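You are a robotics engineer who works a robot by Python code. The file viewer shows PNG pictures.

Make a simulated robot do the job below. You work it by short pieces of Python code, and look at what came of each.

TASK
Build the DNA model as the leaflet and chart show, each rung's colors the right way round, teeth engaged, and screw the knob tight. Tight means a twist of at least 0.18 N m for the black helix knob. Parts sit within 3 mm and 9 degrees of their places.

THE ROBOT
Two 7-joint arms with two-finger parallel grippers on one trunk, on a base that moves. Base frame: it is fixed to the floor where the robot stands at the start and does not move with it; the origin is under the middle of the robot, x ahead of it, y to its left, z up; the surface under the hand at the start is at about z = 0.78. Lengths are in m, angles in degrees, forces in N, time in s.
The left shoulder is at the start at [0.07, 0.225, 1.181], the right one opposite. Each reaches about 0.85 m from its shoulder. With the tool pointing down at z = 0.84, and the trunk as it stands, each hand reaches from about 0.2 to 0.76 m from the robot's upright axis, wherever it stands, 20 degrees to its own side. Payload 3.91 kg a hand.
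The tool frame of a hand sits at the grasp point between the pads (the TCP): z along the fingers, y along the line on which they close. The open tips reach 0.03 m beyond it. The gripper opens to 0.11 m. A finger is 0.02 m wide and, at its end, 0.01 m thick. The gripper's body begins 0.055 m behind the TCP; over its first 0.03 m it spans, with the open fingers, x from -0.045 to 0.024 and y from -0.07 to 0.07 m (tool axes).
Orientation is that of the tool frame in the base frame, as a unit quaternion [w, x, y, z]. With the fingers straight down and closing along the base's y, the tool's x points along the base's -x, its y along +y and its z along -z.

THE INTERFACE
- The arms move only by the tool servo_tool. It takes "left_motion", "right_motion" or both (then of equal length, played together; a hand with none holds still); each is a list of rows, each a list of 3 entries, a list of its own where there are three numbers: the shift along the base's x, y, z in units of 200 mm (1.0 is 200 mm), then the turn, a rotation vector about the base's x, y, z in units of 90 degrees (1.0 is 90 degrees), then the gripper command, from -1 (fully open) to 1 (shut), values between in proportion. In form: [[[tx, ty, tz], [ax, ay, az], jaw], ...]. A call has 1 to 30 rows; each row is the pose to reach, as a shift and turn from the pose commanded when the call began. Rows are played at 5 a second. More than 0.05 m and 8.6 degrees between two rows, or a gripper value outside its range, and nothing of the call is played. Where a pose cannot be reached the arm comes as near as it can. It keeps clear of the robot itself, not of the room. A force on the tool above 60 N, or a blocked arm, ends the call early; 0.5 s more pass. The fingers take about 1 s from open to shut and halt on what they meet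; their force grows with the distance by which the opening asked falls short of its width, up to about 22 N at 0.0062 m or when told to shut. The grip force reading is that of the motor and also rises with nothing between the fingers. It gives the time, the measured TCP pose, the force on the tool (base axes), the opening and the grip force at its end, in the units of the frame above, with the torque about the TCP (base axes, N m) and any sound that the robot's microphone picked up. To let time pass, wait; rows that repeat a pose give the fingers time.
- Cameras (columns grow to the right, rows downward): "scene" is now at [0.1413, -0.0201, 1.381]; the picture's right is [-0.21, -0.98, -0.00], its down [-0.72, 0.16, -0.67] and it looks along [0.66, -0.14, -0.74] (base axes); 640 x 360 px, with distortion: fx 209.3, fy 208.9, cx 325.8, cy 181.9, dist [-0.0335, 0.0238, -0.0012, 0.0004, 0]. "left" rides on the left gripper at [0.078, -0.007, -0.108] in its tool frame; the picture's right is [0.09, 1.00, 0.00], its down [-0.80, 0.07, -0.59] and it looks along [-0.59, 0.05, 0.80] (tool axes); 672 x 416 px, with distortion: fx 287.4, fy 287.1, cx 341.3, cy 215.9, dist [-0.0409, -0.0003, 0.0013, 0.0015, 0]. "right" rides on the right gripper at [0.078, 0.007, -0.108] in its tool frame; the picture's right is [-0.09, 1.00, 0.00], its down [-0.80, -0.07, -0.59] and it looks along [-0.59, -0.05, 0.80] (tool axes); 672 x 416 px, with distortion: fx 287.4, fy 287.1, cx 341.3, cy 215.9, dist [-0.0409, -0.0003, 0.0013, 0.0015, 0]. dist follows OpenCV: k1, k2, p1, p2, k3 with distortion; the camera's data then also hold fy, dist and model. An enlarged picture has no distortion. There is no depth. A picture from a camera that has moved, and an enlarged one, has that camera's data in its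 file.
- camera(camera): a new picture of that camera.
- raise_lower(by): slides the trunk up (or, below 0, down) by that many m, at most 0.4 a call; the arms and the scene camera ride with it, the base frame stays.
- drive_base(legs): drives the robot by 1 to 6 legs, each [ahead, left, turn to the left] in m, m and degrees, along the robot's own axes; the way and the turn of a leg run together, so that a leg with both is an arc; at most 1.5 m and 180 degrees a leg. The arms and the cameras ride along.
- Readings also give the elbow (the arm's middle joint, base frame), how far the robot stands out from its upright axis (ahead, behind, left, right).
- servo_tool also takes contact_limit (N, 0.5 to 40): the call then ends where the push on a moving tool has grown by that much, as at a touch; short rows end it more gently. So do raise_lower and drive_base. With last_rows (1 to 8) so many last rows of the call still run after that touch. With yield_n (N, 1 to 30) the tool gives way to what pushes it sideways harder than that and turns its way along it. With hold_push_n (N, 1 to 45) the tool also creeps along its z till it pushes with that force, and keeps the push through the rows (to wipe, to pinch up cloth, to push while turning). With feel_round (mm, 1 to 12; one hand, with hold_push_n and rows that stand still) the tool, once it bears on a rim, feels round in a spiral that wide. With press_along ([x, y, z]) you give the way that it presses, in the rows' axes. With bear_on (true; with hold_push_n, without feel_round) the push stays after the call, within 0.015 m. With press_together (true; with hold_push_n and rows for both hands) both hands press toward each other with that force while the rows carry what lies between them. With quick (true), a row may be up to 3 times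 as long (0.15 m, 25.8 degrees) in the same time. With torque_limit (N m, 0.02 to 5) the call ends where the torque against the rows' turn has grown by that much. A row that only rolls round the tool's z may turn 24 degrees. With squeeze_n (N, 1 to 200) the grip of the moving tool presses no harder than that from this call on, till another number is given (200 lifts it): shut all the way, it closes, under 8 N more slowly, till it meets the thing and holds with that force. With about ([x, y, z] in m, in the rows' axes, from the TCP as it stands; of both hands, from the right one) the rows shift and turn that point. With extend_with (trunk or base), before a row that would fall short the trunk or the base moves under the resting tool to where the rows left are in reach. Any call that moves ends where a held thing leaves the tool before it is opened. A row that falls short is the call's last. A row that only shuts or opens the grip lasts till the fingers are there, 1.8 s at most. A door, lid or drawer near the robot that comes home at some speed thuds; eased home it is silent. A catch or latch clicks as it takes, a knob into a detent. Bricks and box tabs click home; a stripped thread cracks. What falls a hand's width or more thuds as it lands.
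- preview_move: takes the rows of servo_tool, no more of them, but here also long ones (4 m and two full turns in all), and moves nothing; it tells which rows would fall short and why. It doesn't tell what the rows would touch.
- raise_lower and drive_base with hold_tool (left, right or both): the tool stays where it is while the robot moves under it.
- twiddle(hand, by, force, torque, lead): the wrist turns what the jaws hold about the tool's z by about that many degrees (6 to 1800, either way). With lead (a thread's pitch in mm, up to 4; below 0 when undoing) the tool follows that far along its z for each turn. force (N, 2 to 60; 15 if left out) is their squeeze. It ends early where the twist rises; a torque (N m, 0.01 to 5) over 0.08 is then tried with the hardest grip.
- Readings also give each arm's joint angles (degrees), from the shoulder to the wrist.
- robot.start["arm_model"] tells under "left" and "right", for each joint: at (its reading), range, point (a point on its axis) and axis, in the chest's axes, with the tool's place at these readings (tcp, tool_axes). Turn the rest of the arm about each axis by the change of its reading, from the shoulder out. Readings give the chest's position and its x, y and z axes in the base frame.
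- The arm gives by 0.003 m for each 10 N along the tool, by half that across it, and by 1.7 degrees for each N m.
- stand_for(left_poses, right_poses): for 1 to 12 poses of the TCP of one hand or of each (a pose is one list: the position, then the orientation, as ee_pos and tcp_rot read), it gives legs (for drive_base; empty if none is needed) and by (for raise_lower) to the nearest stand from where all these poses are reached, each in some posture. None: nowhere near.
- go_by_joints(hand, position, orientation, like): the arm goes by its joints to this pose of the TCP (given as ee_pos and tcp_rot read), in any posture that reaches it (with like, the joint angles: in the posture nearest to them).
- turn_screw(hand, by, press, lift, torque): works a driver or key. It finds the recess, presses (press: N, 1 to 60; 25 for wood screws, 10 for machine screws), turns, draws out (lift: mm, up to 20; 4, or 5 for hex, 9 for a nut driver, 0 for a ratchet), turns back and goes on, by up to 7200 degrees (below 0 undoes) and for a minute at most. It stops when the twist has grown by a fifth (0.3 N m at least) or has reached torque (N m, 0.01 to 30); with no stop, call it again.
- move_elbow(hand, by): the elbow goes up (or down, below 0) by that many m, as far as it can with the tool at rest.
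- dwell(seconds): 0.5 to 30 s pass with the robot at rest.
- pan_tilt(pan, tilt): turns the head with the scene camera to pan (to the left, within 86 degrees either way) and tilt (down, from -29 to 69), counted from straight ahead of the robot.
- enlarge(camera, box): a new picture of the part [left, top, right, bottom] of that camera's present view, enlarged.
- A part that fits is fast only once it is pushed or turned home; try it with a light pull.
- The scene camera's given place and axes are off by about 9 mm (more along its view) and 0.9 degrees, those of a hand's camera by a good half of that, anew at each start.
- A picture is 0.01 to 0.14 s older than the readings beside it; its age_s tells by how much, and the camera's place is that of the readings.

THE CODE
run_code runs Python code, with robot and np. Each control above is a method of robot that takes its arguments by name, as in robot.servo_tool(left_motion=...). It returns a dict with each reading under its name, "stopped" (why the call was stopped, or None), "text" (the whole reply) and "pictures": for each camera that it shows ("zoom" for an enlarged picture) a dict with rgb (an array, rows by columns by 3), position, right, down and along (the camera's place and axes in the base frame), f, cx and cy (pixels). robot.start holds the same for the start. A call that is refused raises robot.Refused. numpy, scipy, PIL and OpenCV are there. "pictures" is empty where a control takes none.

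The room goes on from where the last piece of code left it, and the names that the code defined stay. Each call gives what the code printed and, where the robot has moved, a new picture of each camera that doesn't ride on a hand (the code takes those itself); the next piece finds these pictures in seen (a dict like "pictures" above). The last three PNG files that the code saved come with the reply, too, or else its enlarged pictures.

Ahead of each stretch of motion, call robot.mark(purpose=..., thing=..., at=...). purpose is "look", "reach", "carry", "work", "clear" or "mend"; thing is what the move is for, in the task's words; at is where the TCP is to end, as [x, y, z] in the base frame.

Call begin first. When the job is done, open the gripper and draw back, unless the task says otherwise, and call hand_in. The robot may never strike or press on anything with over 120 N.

Request:
begin()

```text
The code runs in /workdir/runs/start0.
time: 0.0
left_ee_pos: [0.4995, 0.1107, 1.1143]
left_tcp_rot: [0.0, 0.001, 1.0, 0.001]
left_ft_force: [0.3, -0.3, 0.7]
left_torque: [-0.05, -0.02, 0.04]
left_finger_gap: 0.1101
left_gripper_force: 0.0
left_joint angles: [134.2, 21.1, -116.4, 88.9, -83.7, 40.6, 150.4]
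left_elbow: [0.2809, 0.3169, 1.3741]
right_ee_pos: [0.4052, -0.2691, 1.0217]
right_tcp_rot: [-0.001, 0.0, 1.0, 0.0]
right_ft_force: [0.2, -0.5, 0.2]
right_torque: [-0.01, -0.03, 0.02]
right_finger_gap: 0.11
right_gripper_force: 0.0
right_joint angles: [138.5, 57.9, -125.8, 121.1, -83.9, 23.8, 146.6]
right_elbow: [0.1909, -0.4714, 1.2996]
trunk travel left (down, up): [-0.676, 0.264]
robot x, y, heading: [-0.0051, -0.0019, -0.0]
stands out: [0.552, 0.265, 0.391, 0.549]
chest position: [0.0049, -0.0009, 1.1804]
chest axes: [[1.0, 0.0, -0.0039], [0.0, 1.0, 0.0009], [0.0039, -0.0009, 1.0]]
head pan, tilt: [-12.3, 47.5]
at 0 s; pictures: scene
```

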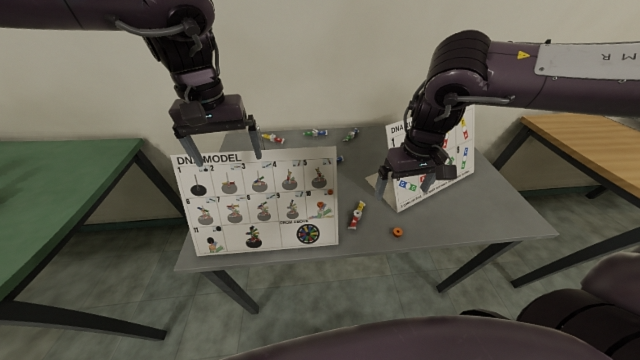

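```python
from PIL import Image
import json
def sv(p,name):
    Image.fromarray(p['rgb']).save(name)
r=robot.enlarge(camera='scene',box=[165,140,345,260]); sv(r['pictures']['zoom'],'a.png'); print(r['text'], r['pictures']['zoom']['rgb'].shape)
r=robot.camera(camera='left'); sv(r['pictures']['left'],'l.png'); print(r['text'])
r=robot.camera(camera='right'); sv(r['pictures']['right'],'r.png')
print(robot.start.keys())
print(robot.start['arm_model'])
```

```text
2.94 times; it has an f, cx and cy of its own (358, 640, 3)
taken
dict_keys(['stopped', 'text', 'time', 'left_ee_pos', 'left_tcp_rot', 'left_ft_force', 'left_torque', 'left_finger_gap', 'left_gripper_force', 'left_joint angles', 'left_elbow', 'right_ee_pos', 'right_tcp_rot', 'right_ft_force', 'right_torque', 'right_finger_gap', 'right_gripper_force', 'right_joint angles', 'right_elbow', 'trunk travel left (down, up)', 'robot x, y, heading', 'stands out', 'chest position', 'chest axes', 'head pan, tilt', 'pictures', 'arm_model'])
{'left': {'at': [134.21, 21.08, -116.38, 88.93, -83.73, 40.57, 150.4], 'range': [[-66.0, 170.0], [-23.0, 147.0], [-147.0, 147.0], [2.0, 144.0], [-84.0, 84.0], [-115.0, 115.0], [-172.0, 172.0]], 'point': [[0.0654, 0.1561, 0.0003], [0.0654, 0.2261, 0.0002], [0.1254, 0.2585, 0.059], [0.2761, 0.3174, 0.1943], [0.447, 0.0886, 0.1849], [0.4898, 0.1127, 0.1282], [0.4901, 0.1126, 0.0732]], 'axis': [[0.0, -1.0, 0.0009], [-0.7, 0.0007, 0.7141], [-0.6663, -0.3602, -0.6529], [0.5131, 0.4139, -0.752], [-0.6561, -0.3758, -0.6545], [-0.4941, 0.8694, -0.0039], [-0.0066, 0.0007, 1.0]], 'slides': [False, False, False, False, False, False, False], 'tcp': [0.491, 0.1125, -0.0618], 'tool_axes': [[-1.0, -0.0002, -0.0066], [-0.0002, 1.0, -0.0007], [0.0066, -0.0007, -1.0]]}, 'right': {'at': [138.46, 57.94, -125.76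, 121.06, -83.9, 23.82, 146.62], 'range': [[-66.0, 170.0], [-23.0, 147.0], [-147.0, 147.0], [2.0, 144.0], [-84.0, 84.0], [-115.0, 115.0], [-172.0, 172.0]], 'point': [[0.0654, -0.1539, 0.0006], [0.0654, -0.2239, 0.0007], [0.0969, -0.3002, 0.0366], [0.1884, -0.4694, 0.1231], [0.3701, -0.2497, 0.1044], [0.3958, -0.2665, 0.0359], [0.3962, -0.2666, -0.0191]], 'axis': [[0.0, -1.0, 0.0009], [0.7511, -0.0006, -0.6602], [0.3504, -0.8471, 0.3995], [-0.2825, 0.3111, 0.9074], [0.7609, -0.5033, 0.4094], [0.5507, 0.8347, 0.0025], [0.0064, -0.0012, -1.0]], 'slides': [False, False, False, False, False, False, False], 'tcp': [0.397, -0.2667, -0.1541], 'tool_axes': [[-1.0, 0.0007, -0.0064], [0.0007, 1.0, -0.0012], [0.0064, -0.0012, -1.0]]}}
at 0 s; pictures: a.png, l.png, r.png
```

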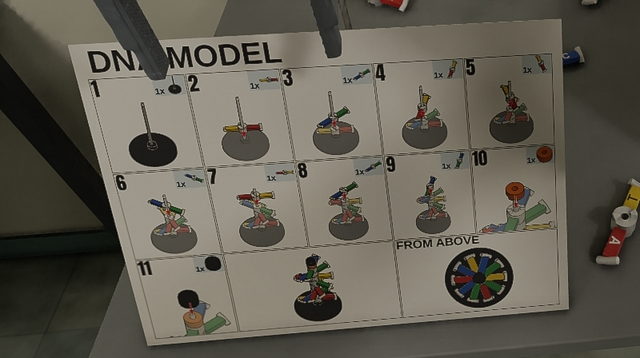

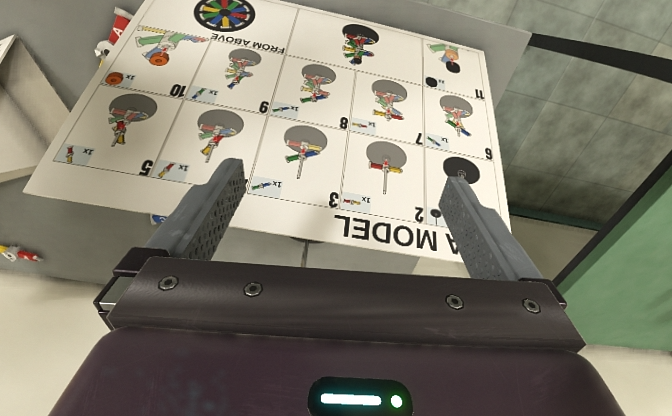

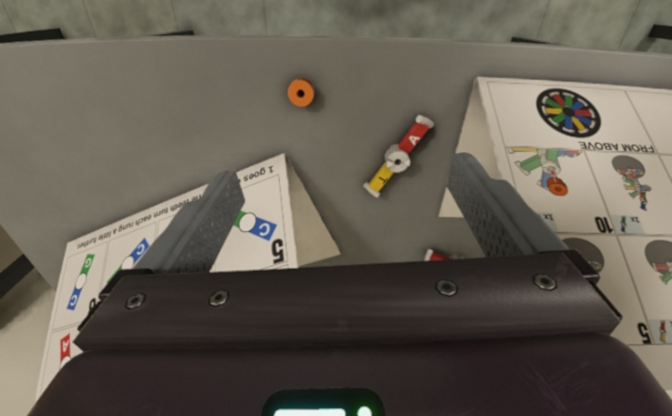

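```python
def zoom(cam,box,name=None,rot=False):
    r=robot.enlarge(camera=cam,box=box); p=r['pictures']['zoom']
    if name:
        im=Image.fromarray(p['rgb'])
        if rot: im=im.rotate(180)
        im.save(name)
    return p
zoom('scene',[230,105,390,195],'a.png')
zoom('scene',[360,95,500,220],'b.png')
zoom('scene',[330,190,430,250],'c.png')
p=robot.start['pictures']['scene']; print({k:v for k,v in p.items() if k!='rgb'})
```

```text
{'position': array([ 0.1413, -0.0201,  1.381 ]), 'right': array([-2.138e-01, -9.769e-01, -1.000e-04]), 'down': array([-0.7224,  0.1581, -0.6732]), 'along': array([ 0.6576, -0.1439, -0.7395]), 'f': 209.3, 'cx': 325.8, 'cy': 181.9, 'fy': 208.9, 'dist': array([-0.0335,  0.0238, -0.0012,  0.0004,  0.    ]), 'model': 'radial', 'age_s': 0.026}
at 0 s; pictures: a.png, b.png, c.png
```

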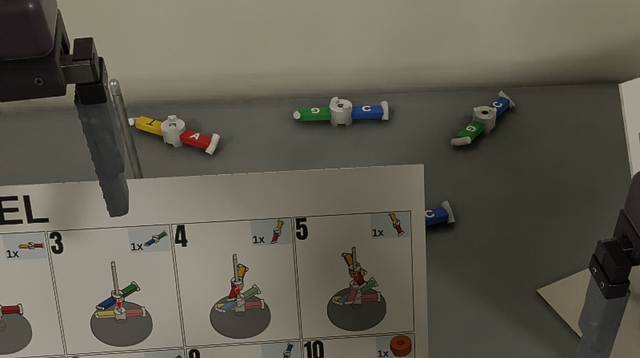

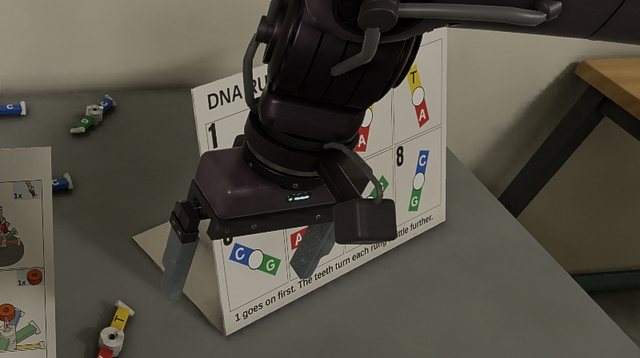

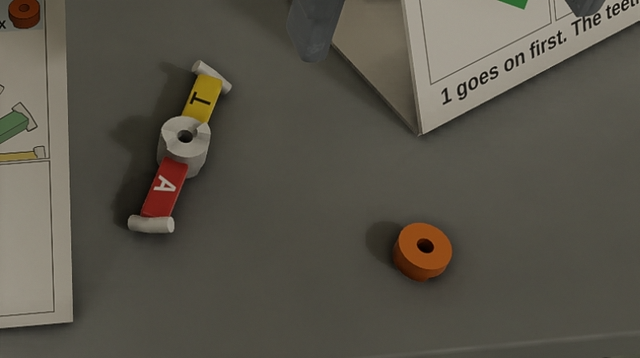

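```python
zoom('scene',[172,150,272,206],'a.png')
zoom('scene',[245,150,345,206],'b.png')
zoom('scene',[178,192,288,254],'c.png')
```

```text
at 0 s; pictures: a.png, b.png, c.png
```

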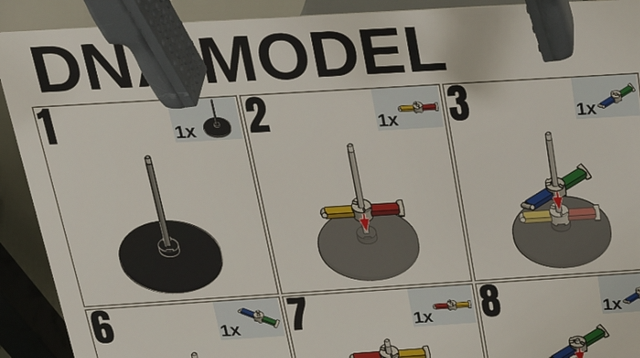

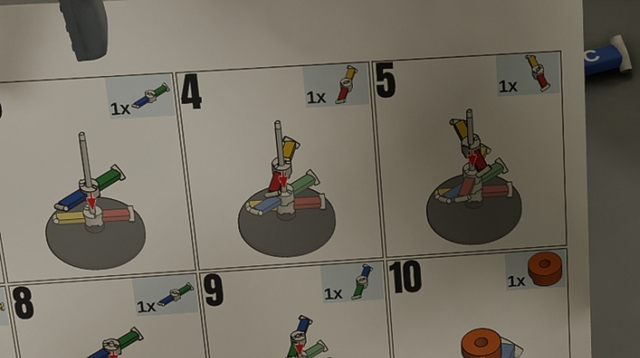

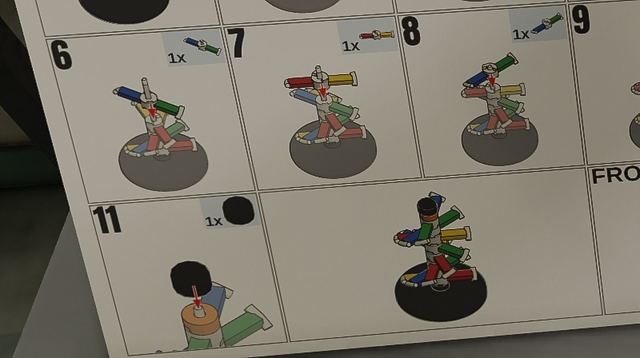

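```python
zoom('left',[330,120,510,240],'a.png',True)
zoom('left',[170,90,350,210],'b.png',True)
zoom('right',[490,75,660,215],'c.png',True)
```

```text
at 0 s; pictures: a.png, b.png, c.png
```

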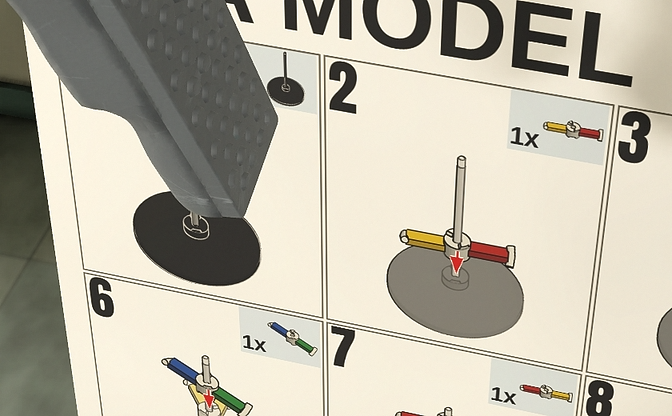

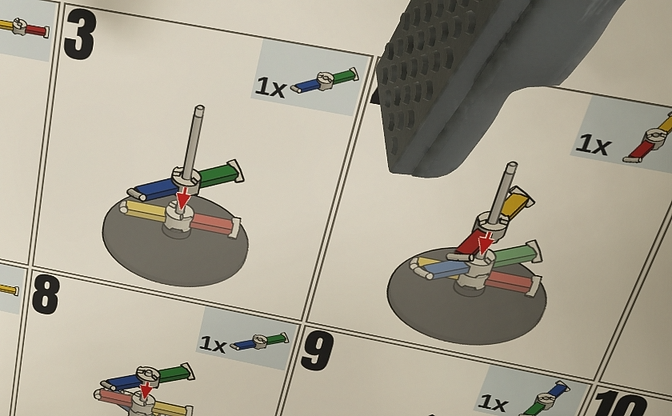

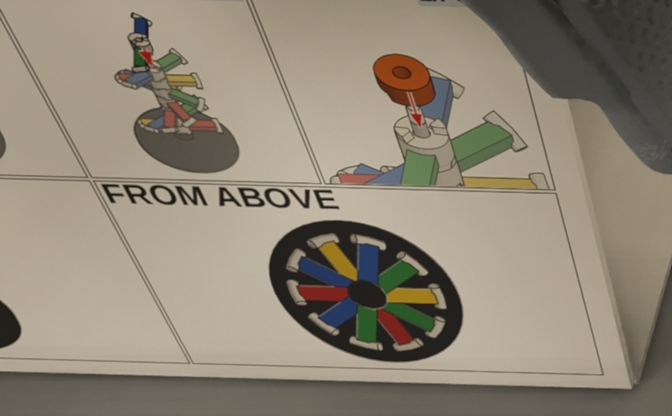

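```python
import cv2
from scipy.spatial.transform import Rotation as Rot
np.set_printoptions(precision=4,suppress=True,linewidth=160)
def ray(p,u,v):
    f=p['f']; fy=p.get('fy',f)
    if p.get('dist') is not None and np.any(p.get('dist')):
        K=np.array([[f,0,p['cx']],[0,fy,p['cy']],[0,0,1.]])
        x,y=cv2.undistortPoints(np.array([[[u,v]]],float),K,np.array(p['dist'],float))[0,0]
    else:
        x=(u-p['cx'])/f; y=(v-p['cy'])/fy
    d=np.array(p['along'])+x*np.array(p['right'])+y*np.array(p['down'])
    return np.array(p['position'],float),d/np.linalg.norm(d)
def onz(p,u,v,z):
    o,d=ray(p,u,v); return o+d*(z-o[2])/d[2]
def proj(p,X):
    X=np.atleast_2d(X)-np.array(p['position'])
    c=np.stack([X@np.array(p['right']),X@np.array(p['down']),X@np.array(p['along'])],1)
    f=p['f']; fy=p.get('fy',f)
    K=np.array([[f,0,p['cx']],[0,fy,p['cy']],[0,0,1.]])
    d=np.array(p['dist'],float) if p.get('dist') is not None else np.zeros(5)
    return cv2.projectPoints(c,np.zeros(3),np.zeros(3),K,d)[0][:,0]
def tri(rays):
    A=np.zeros((3,3));b=np.zeros(3)
    for o,d in rays:
        M=np.eye(3)-np.outer(d,d);A+=M;b+=M@o
    X=np.linalg.solve(A,b)
    return X,[float(np.linalg.norm(np.cross(X-o,d))) for o,d in rays]
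S0=robot.camera(camera='scene')['pictures']['scene'];L0=robot.camera(camera='left')['pictures']['left'];R0=robot.camera(camera='right')['pictures']['right']
print('spacer',tri([ray(S0,396.5,230.5),ray(R0,300.5,93)]))
print('rung hub',tri([ray(S0,359,213.4),ray(R0,397,162)]))
print('leaflet front right',tri([ray(S0,338.5,244),ray(R0,477,77)]))
print('leaflet top right',tri([ray(S0,336,146),ray(L0,22,192)]))
print('leaflet top left',tri([ray(S0,170,155),ray(L0,515,272)]))
print('chart front left',tri([ray(S0,396.5,212.5),ray(R0,286,153)]))
for n,(u,v) in dict(tFL=(174,270),tFR=(559,235),tBR=(455,121),tBL=(228,131),AT=(273,138),GC=(315,133),GC2=(351,134),C=(340,159),lfl=(196,256),lfr=(338.5,244),chFL=(396.5,212),chFR=(474,172),chBL=(365,178)).items():
    print(n,onz(S0,u,v,0.78))
print('leaf back right',onz(R0,439,217,0.78),onz(R0,430,257,0.79))
zoom('left',[0,200,180,310],'a.png',True)
zoom('left',[200,200,500,300],'b.png',True)
zoom('scene',[215,110,295,155],'c.png')
```

```text
spacer (array([ 0.407 , -0.3106,  0.7948]), [0.007176423248580375, 0.0071764232485804135])
rung hub (array([ 0.4905, -0.2077,  0.8076]), [0.0012627082288136496, 0.0012627082288135744])
leaflet front right (array([ 0.4047, -0.1188,  0.7941]), [0.004222599486990338, 0.004222599486990537])
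leaflet top right (array([ 0.5537, -0.1368,  1.045 ]), [0.0020517945239189803, 0.0020517945239188003])
leaflet top left (array([0.573 , 0.2508, 1.073 ]), [0.0006991192270862131, 0.0006991192270860348])
chart front left (array([ 0.4838, -0.3487,  0.7735]), [0.004210299750011842, 0.004210299750011946])
tFL [0.4368 0.3555 0.78  ]
tFR [ 0.2952 -0.8069  0.78  ]
tBR [ 0.9583 -0.9062  0.78  ]
tBL [1.1199 0.27   0.78  ]
AT [1.01   0.0503 0.78  ]
GC [ 1.007  -0.1549  0.78  ]
GC2 [ 0.9608 -0.3262  0.78  ]
C [ 0.7934 -0.2255  0.78  ]
lfl [0.467  0.3023 0.78  ]
lfr [ 0.4155 -0.1199  0.78  ]
chFL [ 0.4863 -0.3449  0.78  ]
chFR [ 0.5989 -0.7419  0.78  ]
chBL [ 0.663  -0.2929  0.78  ]
leaf back right [ 0.6008 -0.137   0.78  ] [ 0.6754 -0.1461  0.79  ]
at 0 s; pictures: a.png, b.png, c.png
```

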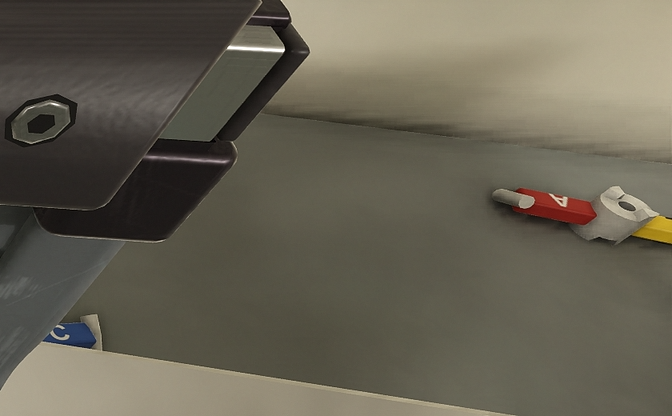

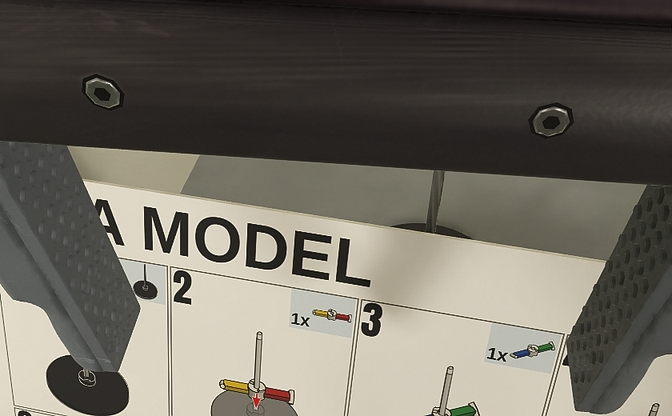

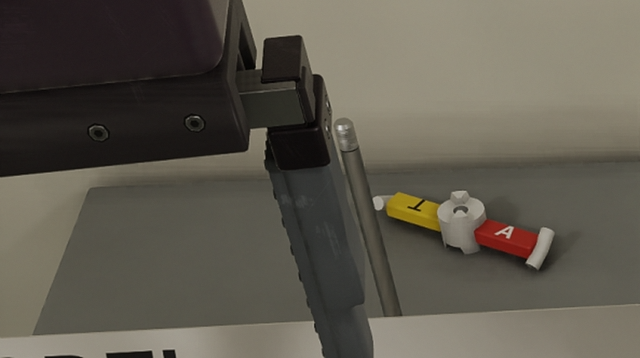

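```python
robot.mark(purpose='look',thing='the DNA model parts behind the leaflet, and the chart',at=[0.405,-0.269,1.26])
r=robot.raise_lower(by=0.24); print(r['text'])
S1=robot.camera(camera='scene')['pictures']['scene'];L1=robot.camera(camera='left')['pictures']['left'];R1=robot.camera(camera='right')['pictures']['right']
sv(L1,'l.png');sv(R1,'r.png')
```

```text
time: 3.5
left_ee_pos: [0.5, 0.1113, 1.3537]
left_tcp_rot: [0.0, 0.001, 1.0, 0.001]
left_ft_force: [-0.3, -0.1, 0.2]
left_torque: [-0.01, -0.02, 0.01]
left_finger_gap: 0.1101
left_gripper_force: 0.1
left_joint angles: [134.2, 21.2, -116.3, 89.2, -83.7, 40.5, 150.6]
left_elbow: [0.2829, 0.3184, 1.6132]
right_ee_pos: [0.4047, -0.2695, 1.2617]
right_tcp_rot: [-0.002, 0.0, 1.0, 0.001]
right_ft_force: [-0.2, 1.0, 0.1]
right_torque: [-0.03, 0.0, -0.01]
right_finger_gap: 0.11
right_gripper_force: 0.1
right_joint angles: [138.3, 58.1, -125.7, 121.2, -83.9, 23.8, 146.6]
right_elbow: [0.1934, -0.4744, 1.5414]
trunk travel left (down, up): [-0.916, 0.024]
robot x, y, heading: [-0.0051, -0.0019, -0.0]
stands out: [0.552, 0.265, 0.392, 0.549]
chest position: [0.0057, -0.0014, 1.4202]
chest axes: [[1.0, 0.0, -0.0041], [0.0, 1.0, 0.0009], [0.0041, -0.0009, 1.0]]
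head pan, tilt: [-12.3, 47.5]
at 3 s; pictures: scene, l.png, r.png
```

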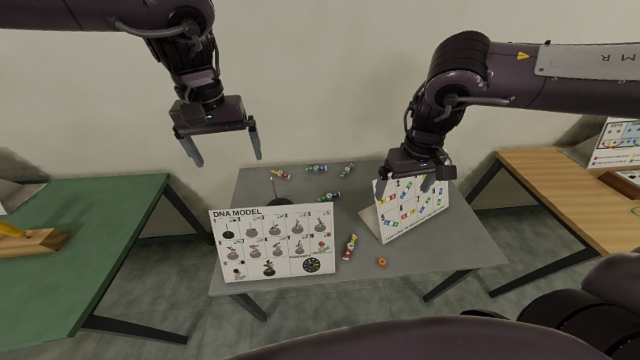

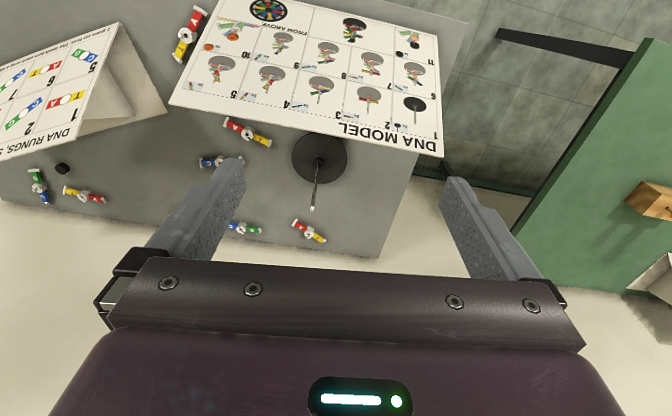

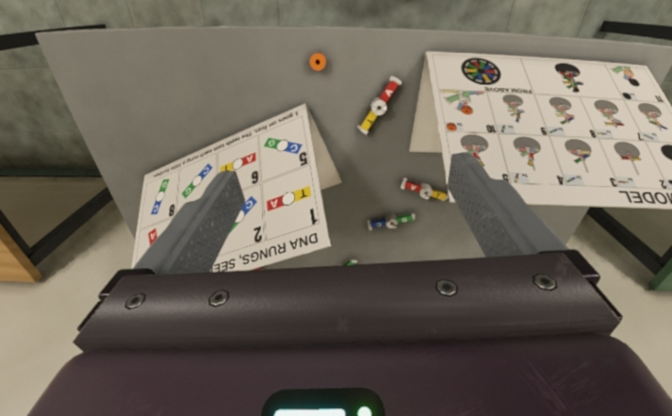

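```python
Zc=zoom('scene',[352,172,472,246],'a.png')
Zs=zoom('left',[260,120,410,220],'b.png',True)
Zk=zoom('left',[10,140,130,215],'c.png',True)
```

```text
at 3 s; pictures: a.png, b.png, c.png
```

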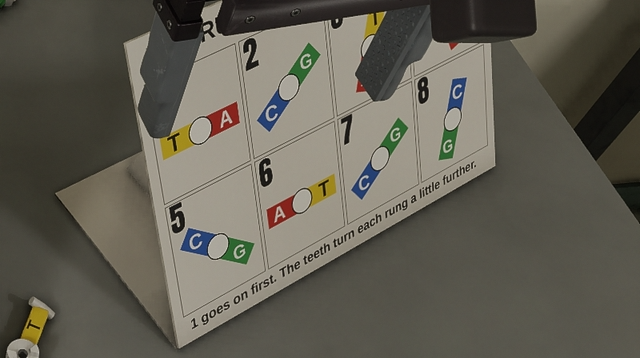

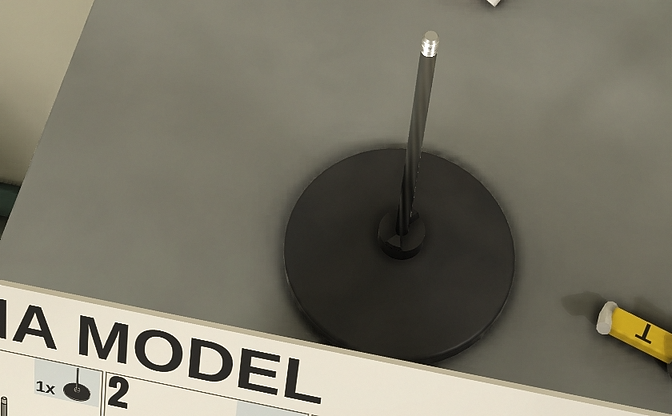

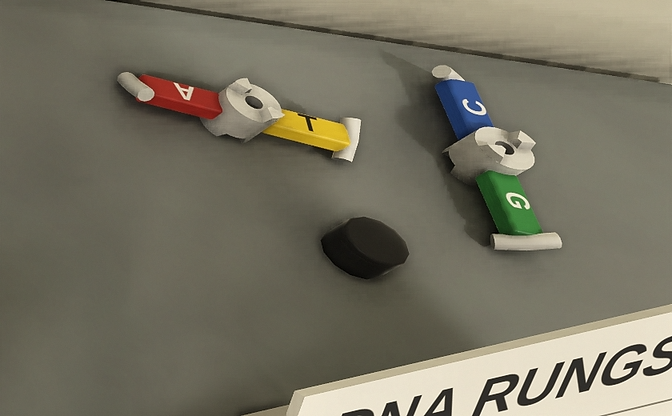

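```python
def up(p,box,name,s=3,rot=False,gam=1.0):
    a=p['rgb'][box[1]:box[3],box[0]:box[2]].astype(float)/255
    a=(a**gam*255).astype(np.uint8)
    im=Image.fromarray(a).resize(((box[2]-box[0])*s,(box[3]-box[1])*s),Image.BICUBIC)
    if rot: im=im.rotate(180)
    im.save(name)
Zs=zoom('left',[290,142,350,179]); print(Zs['f'],Zs['rgb'].shape)
up(Zs,[186,88,486,328],'a.png',3,True,0.5)
Zr=zoom('right',[340,70,430,140]); sv(Zr,'b.png')
Zr2=zoom('left',[190,110,290,175],'c.png',True)
```

```text
3197.8 (416, 672, 3)
at 3 s; pictures: a.png, b.png, c.png
```

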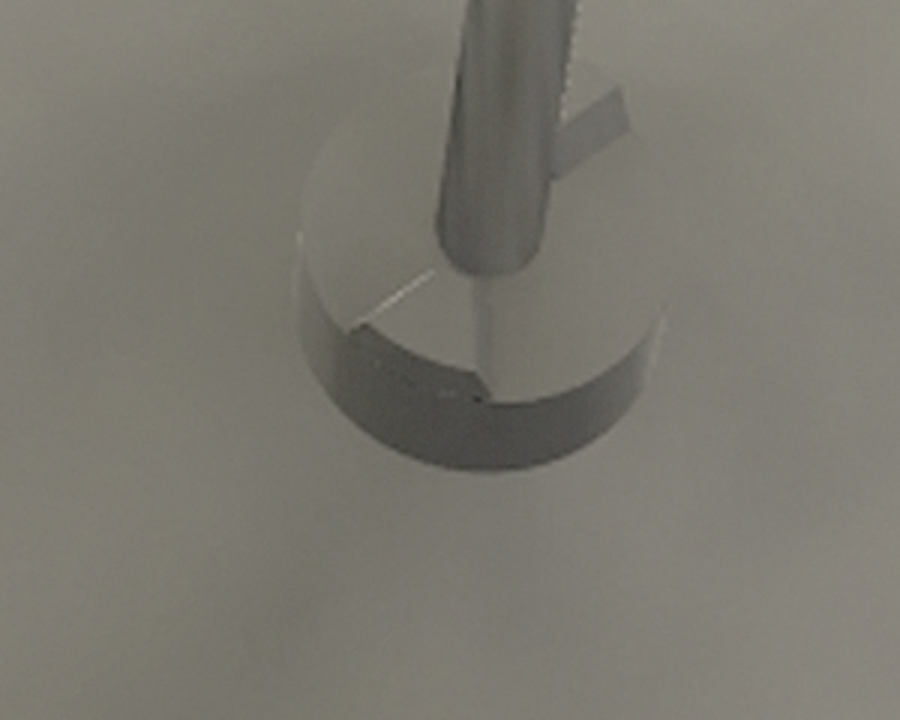

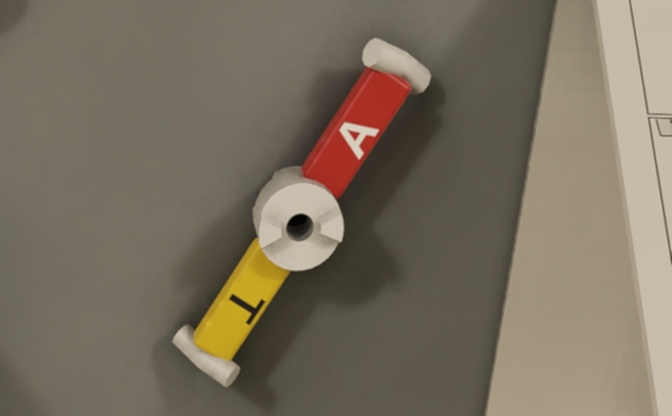

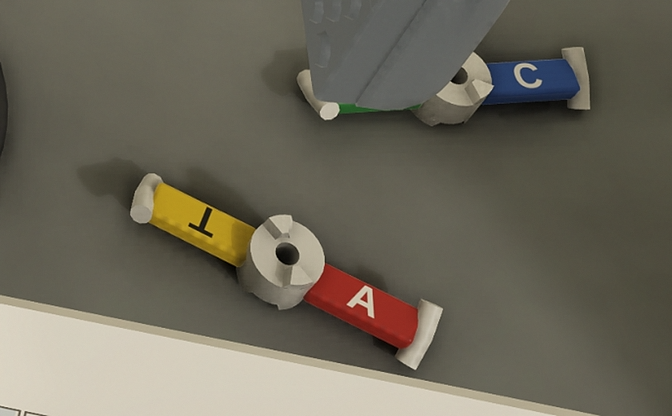

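```python
for n,(u,v) in dict(rodbase=(318.5,160),AT_near=(188,37),AT_mid=(245.5,134),GC_mid=(220,162),AT_far=(308.5,232),GC_far=(241,229),AT_r=(82,196),GC_r=(35,188),knob=(61.5,168),tBL=(377,258),tBRish=(0,198),tFL=(468,22)).items():
    print(n,onz(L1,u,v,0.78),onz(L1,u,v,0.80))
print('rod top',tri([ray(L1,312,209.5),ray(S1,271.5,175),ray(S0,258,126)]))
print('AT far',tri([ray(L1,308.5,232),ray(S1,280.5,173.5),ray(S0,272.8,136)]))
print('GC far',tri([ray(L1,241,229),ray(S1,316.5,167),ray(S0,315,131)]))
print('leaf TL',tri([ray(L1,443.5,157),ray(S1,208.5,210),ray(S0,170,155)]))
print('leaf TR',tri([ray(L1,168.5,104),ray(S1,333,202),ray(S0,336,146),ray(L0,22,192)]))
print('chart TL',tri([ray(L1,77,137),ray(R1,331,246),ray(S0,385.5,124.5)]))
print('chart TR',tri([ray(S1,449,172),ray(S0,475,105)]))
q=[0,0,1,0]
for P in [(0.77,0.07,0.82),(0.9,0.05,0.81),(0.97,0.05,0.81),(1.02,0.05,0.81),(1.1,0.05,0.81),(0.97,-0.15,0.81),(0.93,-0.32,0.81),(0.93,-0.6,0.81)]:
    for h in ['left','right']:
        try:
            r=robot.stand_for(**{h+'_poses':[list(P)+q]}); print(P,h,r['text'])
        except Exception as e: print(P,h,e)
```

```text
rodbase [0.7469 0.0743 0.78  ] [0.7373 0.0751 0.8   ]
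AT_near [ 0.49   -0.2074  0.78  ] [ 0.488  -0.1983  0.8   ]
AT_mid [ 0.6918 -0.1075  0.78  ] [ 0.6839 -0.1013  0.8   ]
GC_mid [ 0.7733 -0.1823  0.78  ] [ 0.763  -0.1739  0.8   ]
AT_far [0.9903 0.0535 0.78  ] [0.9736 0.055  0.8   ]
GC_far [ 0.9963 -0.1533  0.78  ] [ 0.9794 -0.1458  0.8   ]
AT_r [ 0.9124 -0.6089  0.78  ] [ 0.898 -0.588  0.8  ]
GC_r [ 0.8949 -0.7445  0.78  ] [ 0.8811 -0.7196  0.8   ]
knob [ 0.8228 -0.6286  0.78  ] [ 0.811  -0.6071  0.8   ]
tBL [1.0824 0.2811 0.78  ] [1.0631 0.2759 0.8   ]
tBRish [ 0.9397 -0.8834  0.78  ] [ 0.9245 -0.8545  0.8   ]
tFL [0.4163 0.3593 0.78  ] [0.4165 0.3518 0.8   ]
rod top (array([0.7481, 0.0699, 1.0161]), [0.010567922986027985, 0.011253566264455438, 0.004261584852421385])
AT far (array([0.9595, 0.0501, 0.8234]), [0.0076116368539197775, 0.002715841726147748, 0.005198119296538903])
GC far (array([ 0.9787, -0.1485,  0.8095]), [0.007323094600287093, 0.0051352373949864845, 0.0026629536556959776])
leaf TL (array([0.5967, 0.2703, 1.0581]), [0.0069311290150874515, 0.004794769349113041, 0.0056263487874898205])
leaf TR (array([ 0.5525, -0.1347,  1.0466]), [0.0039295727480726204, 0.003732772990368255, 0.0026334819595479715, 0.0020455053145114767])
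chart TL (array([ 0.6159, -0.2995,  1.0467]), [0.008243333327121426, 0.005536341094232199, 0.003112098277423109])
chart TR (array([ 0.5589, -0.534 ,  1.111 ]), [0.015537740032445818, 0.01553774003244573])
(0.77, 0.07, 0.82) left legs: [[0.225, -0.075, 0.0]]
by: -0.2
(0.77, 0.07, 0.82) right legs: [[0.225, 0.075, 0.0], [0.0, 0.0, 15.0]]
by: -0.2
(0.9, 0.05, 0.81) left legs: [[0.375, -0.075, 0.0]]
by: -0.2
(0.9, 0.05, 0.81) right legs: [[0.3, 0.0, 0.0], [0.0, 0.0, 30.0]]
by: -0.2
(0.97, 0.05, 0.81) left legs: [[0.375, -0.075, 0.0], [0.0, 0.0, -30.0]]
by: -0.1
(0.97, 0.05, 0.81) right legs: [[0.225, 0.075, 0.0], [0.0, 0.0, 60.0]]
by: -0.3
(1.02, 0.05, 0.81) left legs: [[0.3, 0.0, 0.0], [0.0, 0.0, -60.0]]
by: -0.2
(1.02, 0.05, 0.81) right legs: [[0.75, 0.45, 0.0]]
by: 0.0
(1.1, 0.05, 0.81) left legs: [[0.75, 0.45, 0.0], [0.0, 0.0, -60.0]]
by: -0.2
(1.1, 0.05, 0.81) right legs: [[0.75, 0.45, 0.0]]
by: -0.1
(0.97, -0.15, 0.81) left legs: [[0.375, -0.3, 0.0], [0.0, 0.0, -15.0]]
by: -0.2
(0.97, -0.15, 0.81) right legs: [[0.3, 0.0, 0.0], [0.0, 0.0, 30.0]]
by: -0.2
(0.93, -0.32, 0.81) left legs: [[0.375, -0.375, 0.0]]
by: -0.3
(0.93, -0.32, 0.81) right legs: [[0.375, -0.075, 0.0]]
by: -0.2
(0.93, -0.6, 0.81) left legs: [[0.225, -0.45, 0.0], [0.0, 0.0, -60.0]]
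by: -0.3
(0.93, -0.6, 0.81) right legs: [[0.375, -0.3, 0.0]]
by: -0.3
at 3 s; pictures: scene
```

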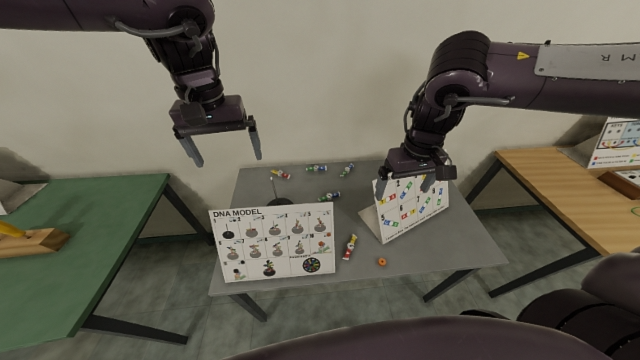

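```python
ZL=zoom('scene',[60,0,380,180],'a.png')
ZR=zoom('scene',[330,25,640,200],'b.png')
for n,(u,v) in dict(gTR=(169,174),gFR=(75,336),wTL=(497,150),wFL=(604,252)).items(): print(n,onz(S1,u,v,0.78))
print('green corner',tri([ray(S1,169,174),ray(S0,141,139),ray(L1,654,40)]))
q=[0,0,1,0]
for y in [0.1,-0.05,-0.2,-0.35,-0.5]:
  for x in [0.85,0.92,0.99,1.06]:
    r=robot.stand_for(left_poses=[[x,y+0.225,0.85]+q],right_poses=[[x,y-0.225,0.85]+q]); print(x,y,r['text'].replace('\n',' '))
```

```text
gTR [1.1392 0.6755 0.78  ]
gFR [0.406 0.746 0.78 ]
wTL [ 0.9244 -1.3093  0.78  ]
wFL [ 0.2637 -1.2133  0.78  ]
green corner (array([0.431 , 0.2022, 1.2989]), [0.06029550992492875, 0.08922141114445443, 0.046386807226443935])
0.85 0.1 legs: [[0.3, 0.0, 0.0]] by: -0.2
0.92 0.1 legs: [[0.375, 0.0, 0.0]] by: -0.2
0.99 0.1 legs: [[0.75, 0.45, 0.0]] by: -0.1
1.06 0.1 legs: [[0.75, 0.45, 0.0]] by: -0.1
0.85 -0.05 legs: [[0.3, 0.0, 0.0]] by: -0.2
0.92 -0.05 legs: [[0.375, 0.0, 0.0]] by: -0.2
0.99 -0.05 legs: [[0.375, -0.075, 0.0]] by: -0.2
1.06 -0.05 legs: [[0.75, 0.45, 0.0], [0.0, 0.0, -30.0]] by: -0.4
0.85 -0.2 legs: [[0.3, -0.075, 0.0]] by: -0.2
0.92 -0.2 legs: [[0.375, -0.075, 0.0]] by: -0.2
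0.99 -0.2 legs: [[0.375, -0.3, 0.0]] by: -0.3
1.06 -0.2 legs: None by: None
0.85 -0.35 legs: [[0.3, -0.225, 0.0]] by: -0.2
0.92 -0.35 legs: [[0.375, -0.225, 0.0]] by: -0.2
0.99 -0.35 legs: [[0.375, -0.3, 0.0]] by: -0.3
1.06 -0.35 legs: None by: None
0.85 -0.5 legs: [[0.375, -0.225, 0.0]] by: -0.2
0.92 -0.5 legs: [[0.375, -0.3, 0.0]] by: -0.3
0.99 -0.5 legs: [[0.375, -0.375, 0.0]] by: -0.3
1.06 -0.5 legs: None by: None
at 3 s; pictures: scene, a.png, b.png
```

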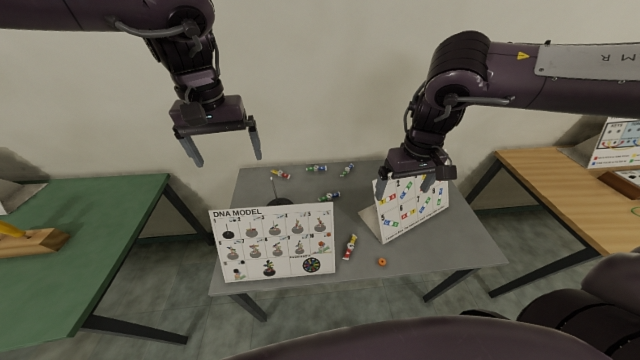

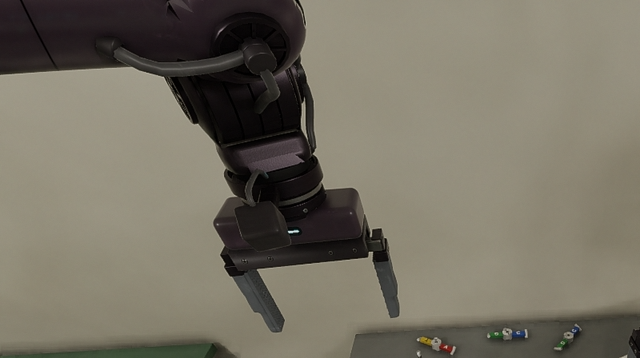

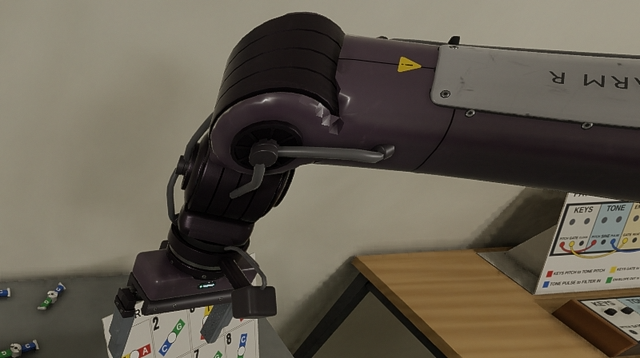

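```python
from PIL import ImageDraw
def snap(cam): 
    p=robot.camera(camera=cam)['pictures'][cam]; p['cam']=cam; return p
def zat(full,X=None,uv=None,w=100):
    cam=full['cam']; H,W=full['rgb'].shape[:2]
    if uv is None: uv=proj(full,X)[0]
    h=w*H/W
    u=min(max(uv[0],w/2),W-w/2); v=min(max(uv[1],h/2),H-h/2)
    box=[int(round(u-w/2)),int(round(v-h/2)),int(round(u+w/2)),int(round(v+h/2))]
    p=robot.enlarge(camera=cam,box=box)['pictures']['zoom']; p['cam']=cam; p['full']={k:v for k,v in full.items() if k!='rgb'}
    return p
S1['cam']='scene';L1['cam']='left';R1['cam']='right';S0['cam']='scene';L0['cam']='left';R0['cam']='right'
z=zat(L1,uv=(82,196)); print({k:v for k,v in z.items() if k!='rgb'})
r=robot.preview_move(left_motion=[[[0.5,0,0],[0,0,-0.5],-1]]); print({k:v for k,v in r.items()})
```

```text
{'position': array([0.4215, 0.1035, 1.4623]), 'right': array([-0.0872,  0.9962,  0.0021]), 'down': array([0.8031, 0.069 , 0.5919]), 'along': array([ 0.5895,  0.0533, -0.8061]), 'f': 1684.8, 'cx': 1931.9, 'cy': 335.3, 'age_s': 0.029, 'cam': 'left', 'full': {'position': array([0.4215, 0.1035, 1.4623]), 'right': array([-0.0872,  0.9962,  0.0021]), 'down': array([0.8031, 0.069 , 0.5919]), 'along': array([ 0.5895,  0.0533, -0.8061]), 'f': 287.4, 'cx': 341.3, 'cy': 215.9, 'fy': 287.1, 'dist': array([-0.0409, -0.0003,  0.0013,  0.0015,  0.    ]), 'model': 'radial', 'age_s': 0.029, 'cam': 'left'}}
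{'stopped': None, 'text': 'every row is in reach', 'every row is in reach': '', 'pictures': {}}
at 3 s; pictures: scene, 071_zoom.png
```

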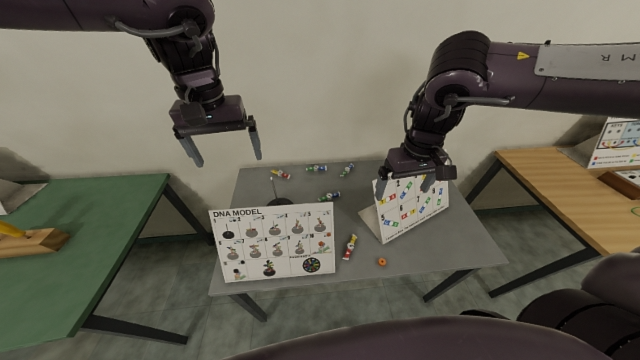

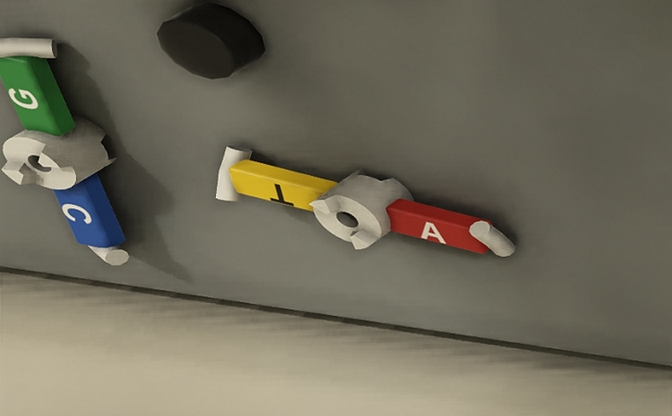

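```python
def ortho(p,c,z,half=0.08,n=320,gam=1.0,grid=0.02):
    # picture: up=+x, right=-y
    g=(np.arange(n)+0.5-n/2)/(n/2)*half
    XX=c[0]-g[:,None]+0*g[None,:]; YY=c[1]-g[None,:]+0*g[:,None]
    uv=proj(p,np.stack([XX.ravel(),YY.ravel(),np.full(n*n,z)],1)).reshape(n,n,2).astype(np.float32)
    a=cv2.remap(p['rgb'],uv[...,0],uv[...,1],cv2.INTER_CUBIC)
    if gam!=1: a=((a/255.)**gam*255).astype(np.uint8)
    return a
def o2w(c,z,u,v,half=0.08,n=320):
    return np.array([c[0]-(v+0.5-n/2)/(n/2)*half,c[1]-(u+0.5-n/2)/(n/2)*half,z])
def mosaic(ims,name,cols=3,labels=None):
    h=max(i.shape[0] for i in ims);w=max(i.shape[1] for i in ims)
    rows=(len(ims)+cols-1)//cols; M=np.zeros((rows*h,cols*w,3),np.uint8)
    for k,i in enumerate(ims):
        M[k//cols*h:k//cols*h+i.shape[0],k%cols*w:k%cols*w+i.shape[1]]=i
        if labels: cv2.putText(M,labels[k],(k%cols*w+3,k//cols*h+14),cv2.FONT_HERSHEY_SIMPLEX,0.45,(0,255,255),1,cv2.LINE_AA)
    Image.fromarray(M).save(name)
G=dict(AT_near=(0.488,-0.203),AT_mid=(0.684,-0.103),GC_mid=(0.763,-0.174),AT_far=(0.974,0.055),GC_far=(0.979,-0.146),GC2=(0.93,-0.315),AT_r=(0.898,-0.588),GC_r=(0.881,-0.72),knob=(0.811,-0.607),spacer=(0.407,-0.31))
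vis={'scene':['AT_near','GC_mid','AT_far','GC_far','GC2','spacer'],'left':['AT_near','AT_mid','GC_mid','AT_far','GC_far','AT_r','GC_r'],'right':['AT_near','AT_mid','GC_mid','spacer']}
F1={'scene':S1,'left':L1,'right':R1}
Z1={};ims=[];labs=[]
for cam in vis:
    for n in vis[cam]:
        Z1[cam,n]=zat(F1[cam],X=[*G[n],0.8],w=100 if cam!='scene' else 70)
        ims.append(ortho(Z1[cam,n],G[n],0.804));labs.append(cam+' '+n)
mosaic(ims[:9],'a.png',3,labs[:9]);mosaic(ims[9:],'b.png',3,labs[9:])
```

```text
at 3 s; pictures: a.png, b.png
```

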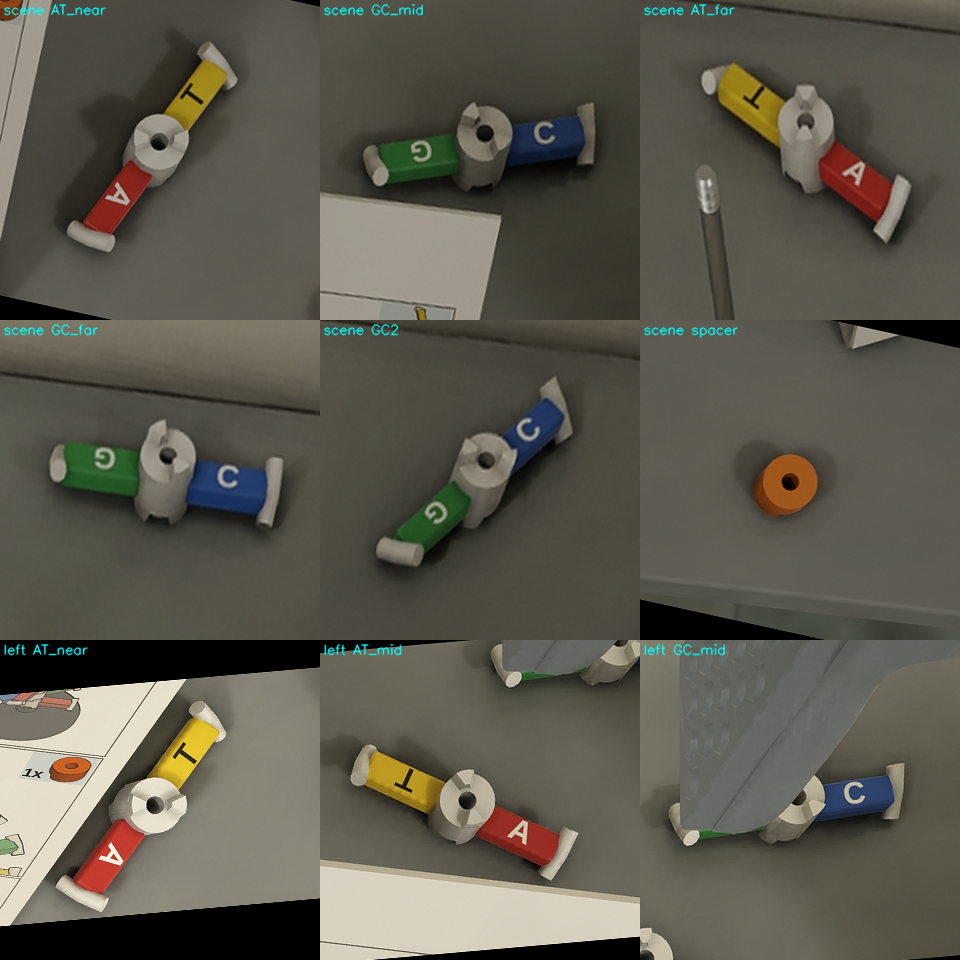

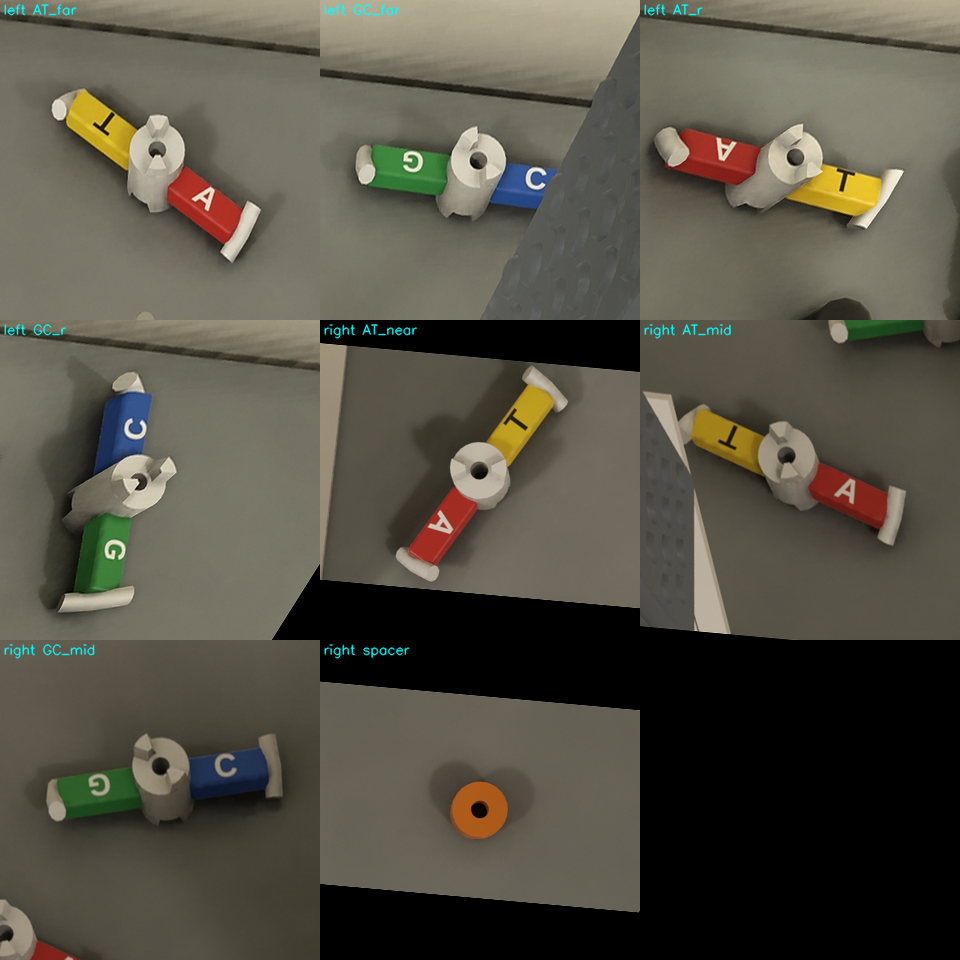

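```python
st1=robot.dwell(seconds=0.5) if False else None
def qR(q): return Rot.from_quat([q[1],q[2],q[3],q[0]]).as_matrix()
def Rq(R):
    q=Rot.from_matrix(R).as_quat(); return [float(q[3]),float(q[0]),float(q[1]),float(q[2])]
ST={'left_ee_pos':[0.5,0.1113,1.3537],'left_tcp_rot':[0.0,0.001,1.0,0.001],'right_ee_pos':[0.4047,-0.2695,1.2617],'right_tcp_rot':[-0.002,0.0,1.0,0.001],
 'left_joint angles':[134.2,21.2,-116.3,89.2,-83.7,40.5,150.6],'right_joint angles':[138.3,58.1,-125.7,121.2,-83.9,23.8,146.6],'chest position':[0.0057,-0.0014,1.4202],'chest axes':[[1.0,0.0,-0.0041],[0.0,1.0,0.0009],[0.0041,-0.0009,1.0]],'left_finger_gap':0.11,'right_finger_gap':0.11}
def T(h,s=None):
    s=s or ST; return np.array(s[h+'_ee_pos']),qR(s[h+'_tcp_rot'])
def draw(p,pts,a=None,col=(255,0,255),closed=True,line=True):
    a=p['rgb'].copy() if a is None else a
    uv=proj(p,np.array(pts))
    if line: cv2.polylines(a,[np.round(uv*16).astype(np.int32)],closed,col,1,cv2.LINE_AA,4)
    else:
        for u in uv: cv2.circle(a,tuple(np.round(u*16).astype(int)),32,col,1,cv2.LINE_AA,4)
    return a
ims=[];ZF={}
for h in ['left','right']:
    P,R=T(h)
    for s in (-1,1):
        z=zat(F1[h],X=P+R@[0,s*0.057,0.018],w=112); ZF[h,s]=z
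        pts=[P+R@np.array(v) for v in [(0.01,s*0.055,0.0),(0.01,s*0.055,0.03),(0.01,s*0.065,0.03),(0.01,s*0.055,0.03),(-0.01,s*0.055,0.03),(-0.01,s*0.055,0.0)]]
        ims.append(draw(z,pts))
mosaic(ims,'a.png',2)
ims=[]
for h in ['left','right']:
    P,R=T(h)
    for s in (-1,1):
        z=zat(S1,X=P+R@[0,s*0.057,0.0],w=90); ZF['s',h,s]=z
        pts=[P+R@np.array(v) for v in [(0.01,s*0.055,0.0),(0.01,s*0.055,0.03),(0.01,s*0.065,0.03),(0.01,s*0.055,0.03),(-0.01,s*0.055,0.03),(-0.01,s*0.055,0.0)]]
        ims.append(draw(z,pts))
mosaic(ims,'b.png',2)
Zst=zat(L1,uv=(318,170),w=150)
mosaic([ortho(Zs,(0.742,0.075),0.806,0.025,500,0.5),ortho(Zst,(0.742,0.075),0.79,0.1,500,0.5)],'c.png',2)
```

```text
at 3 s; pictures: a.png, b.png, c.png
```

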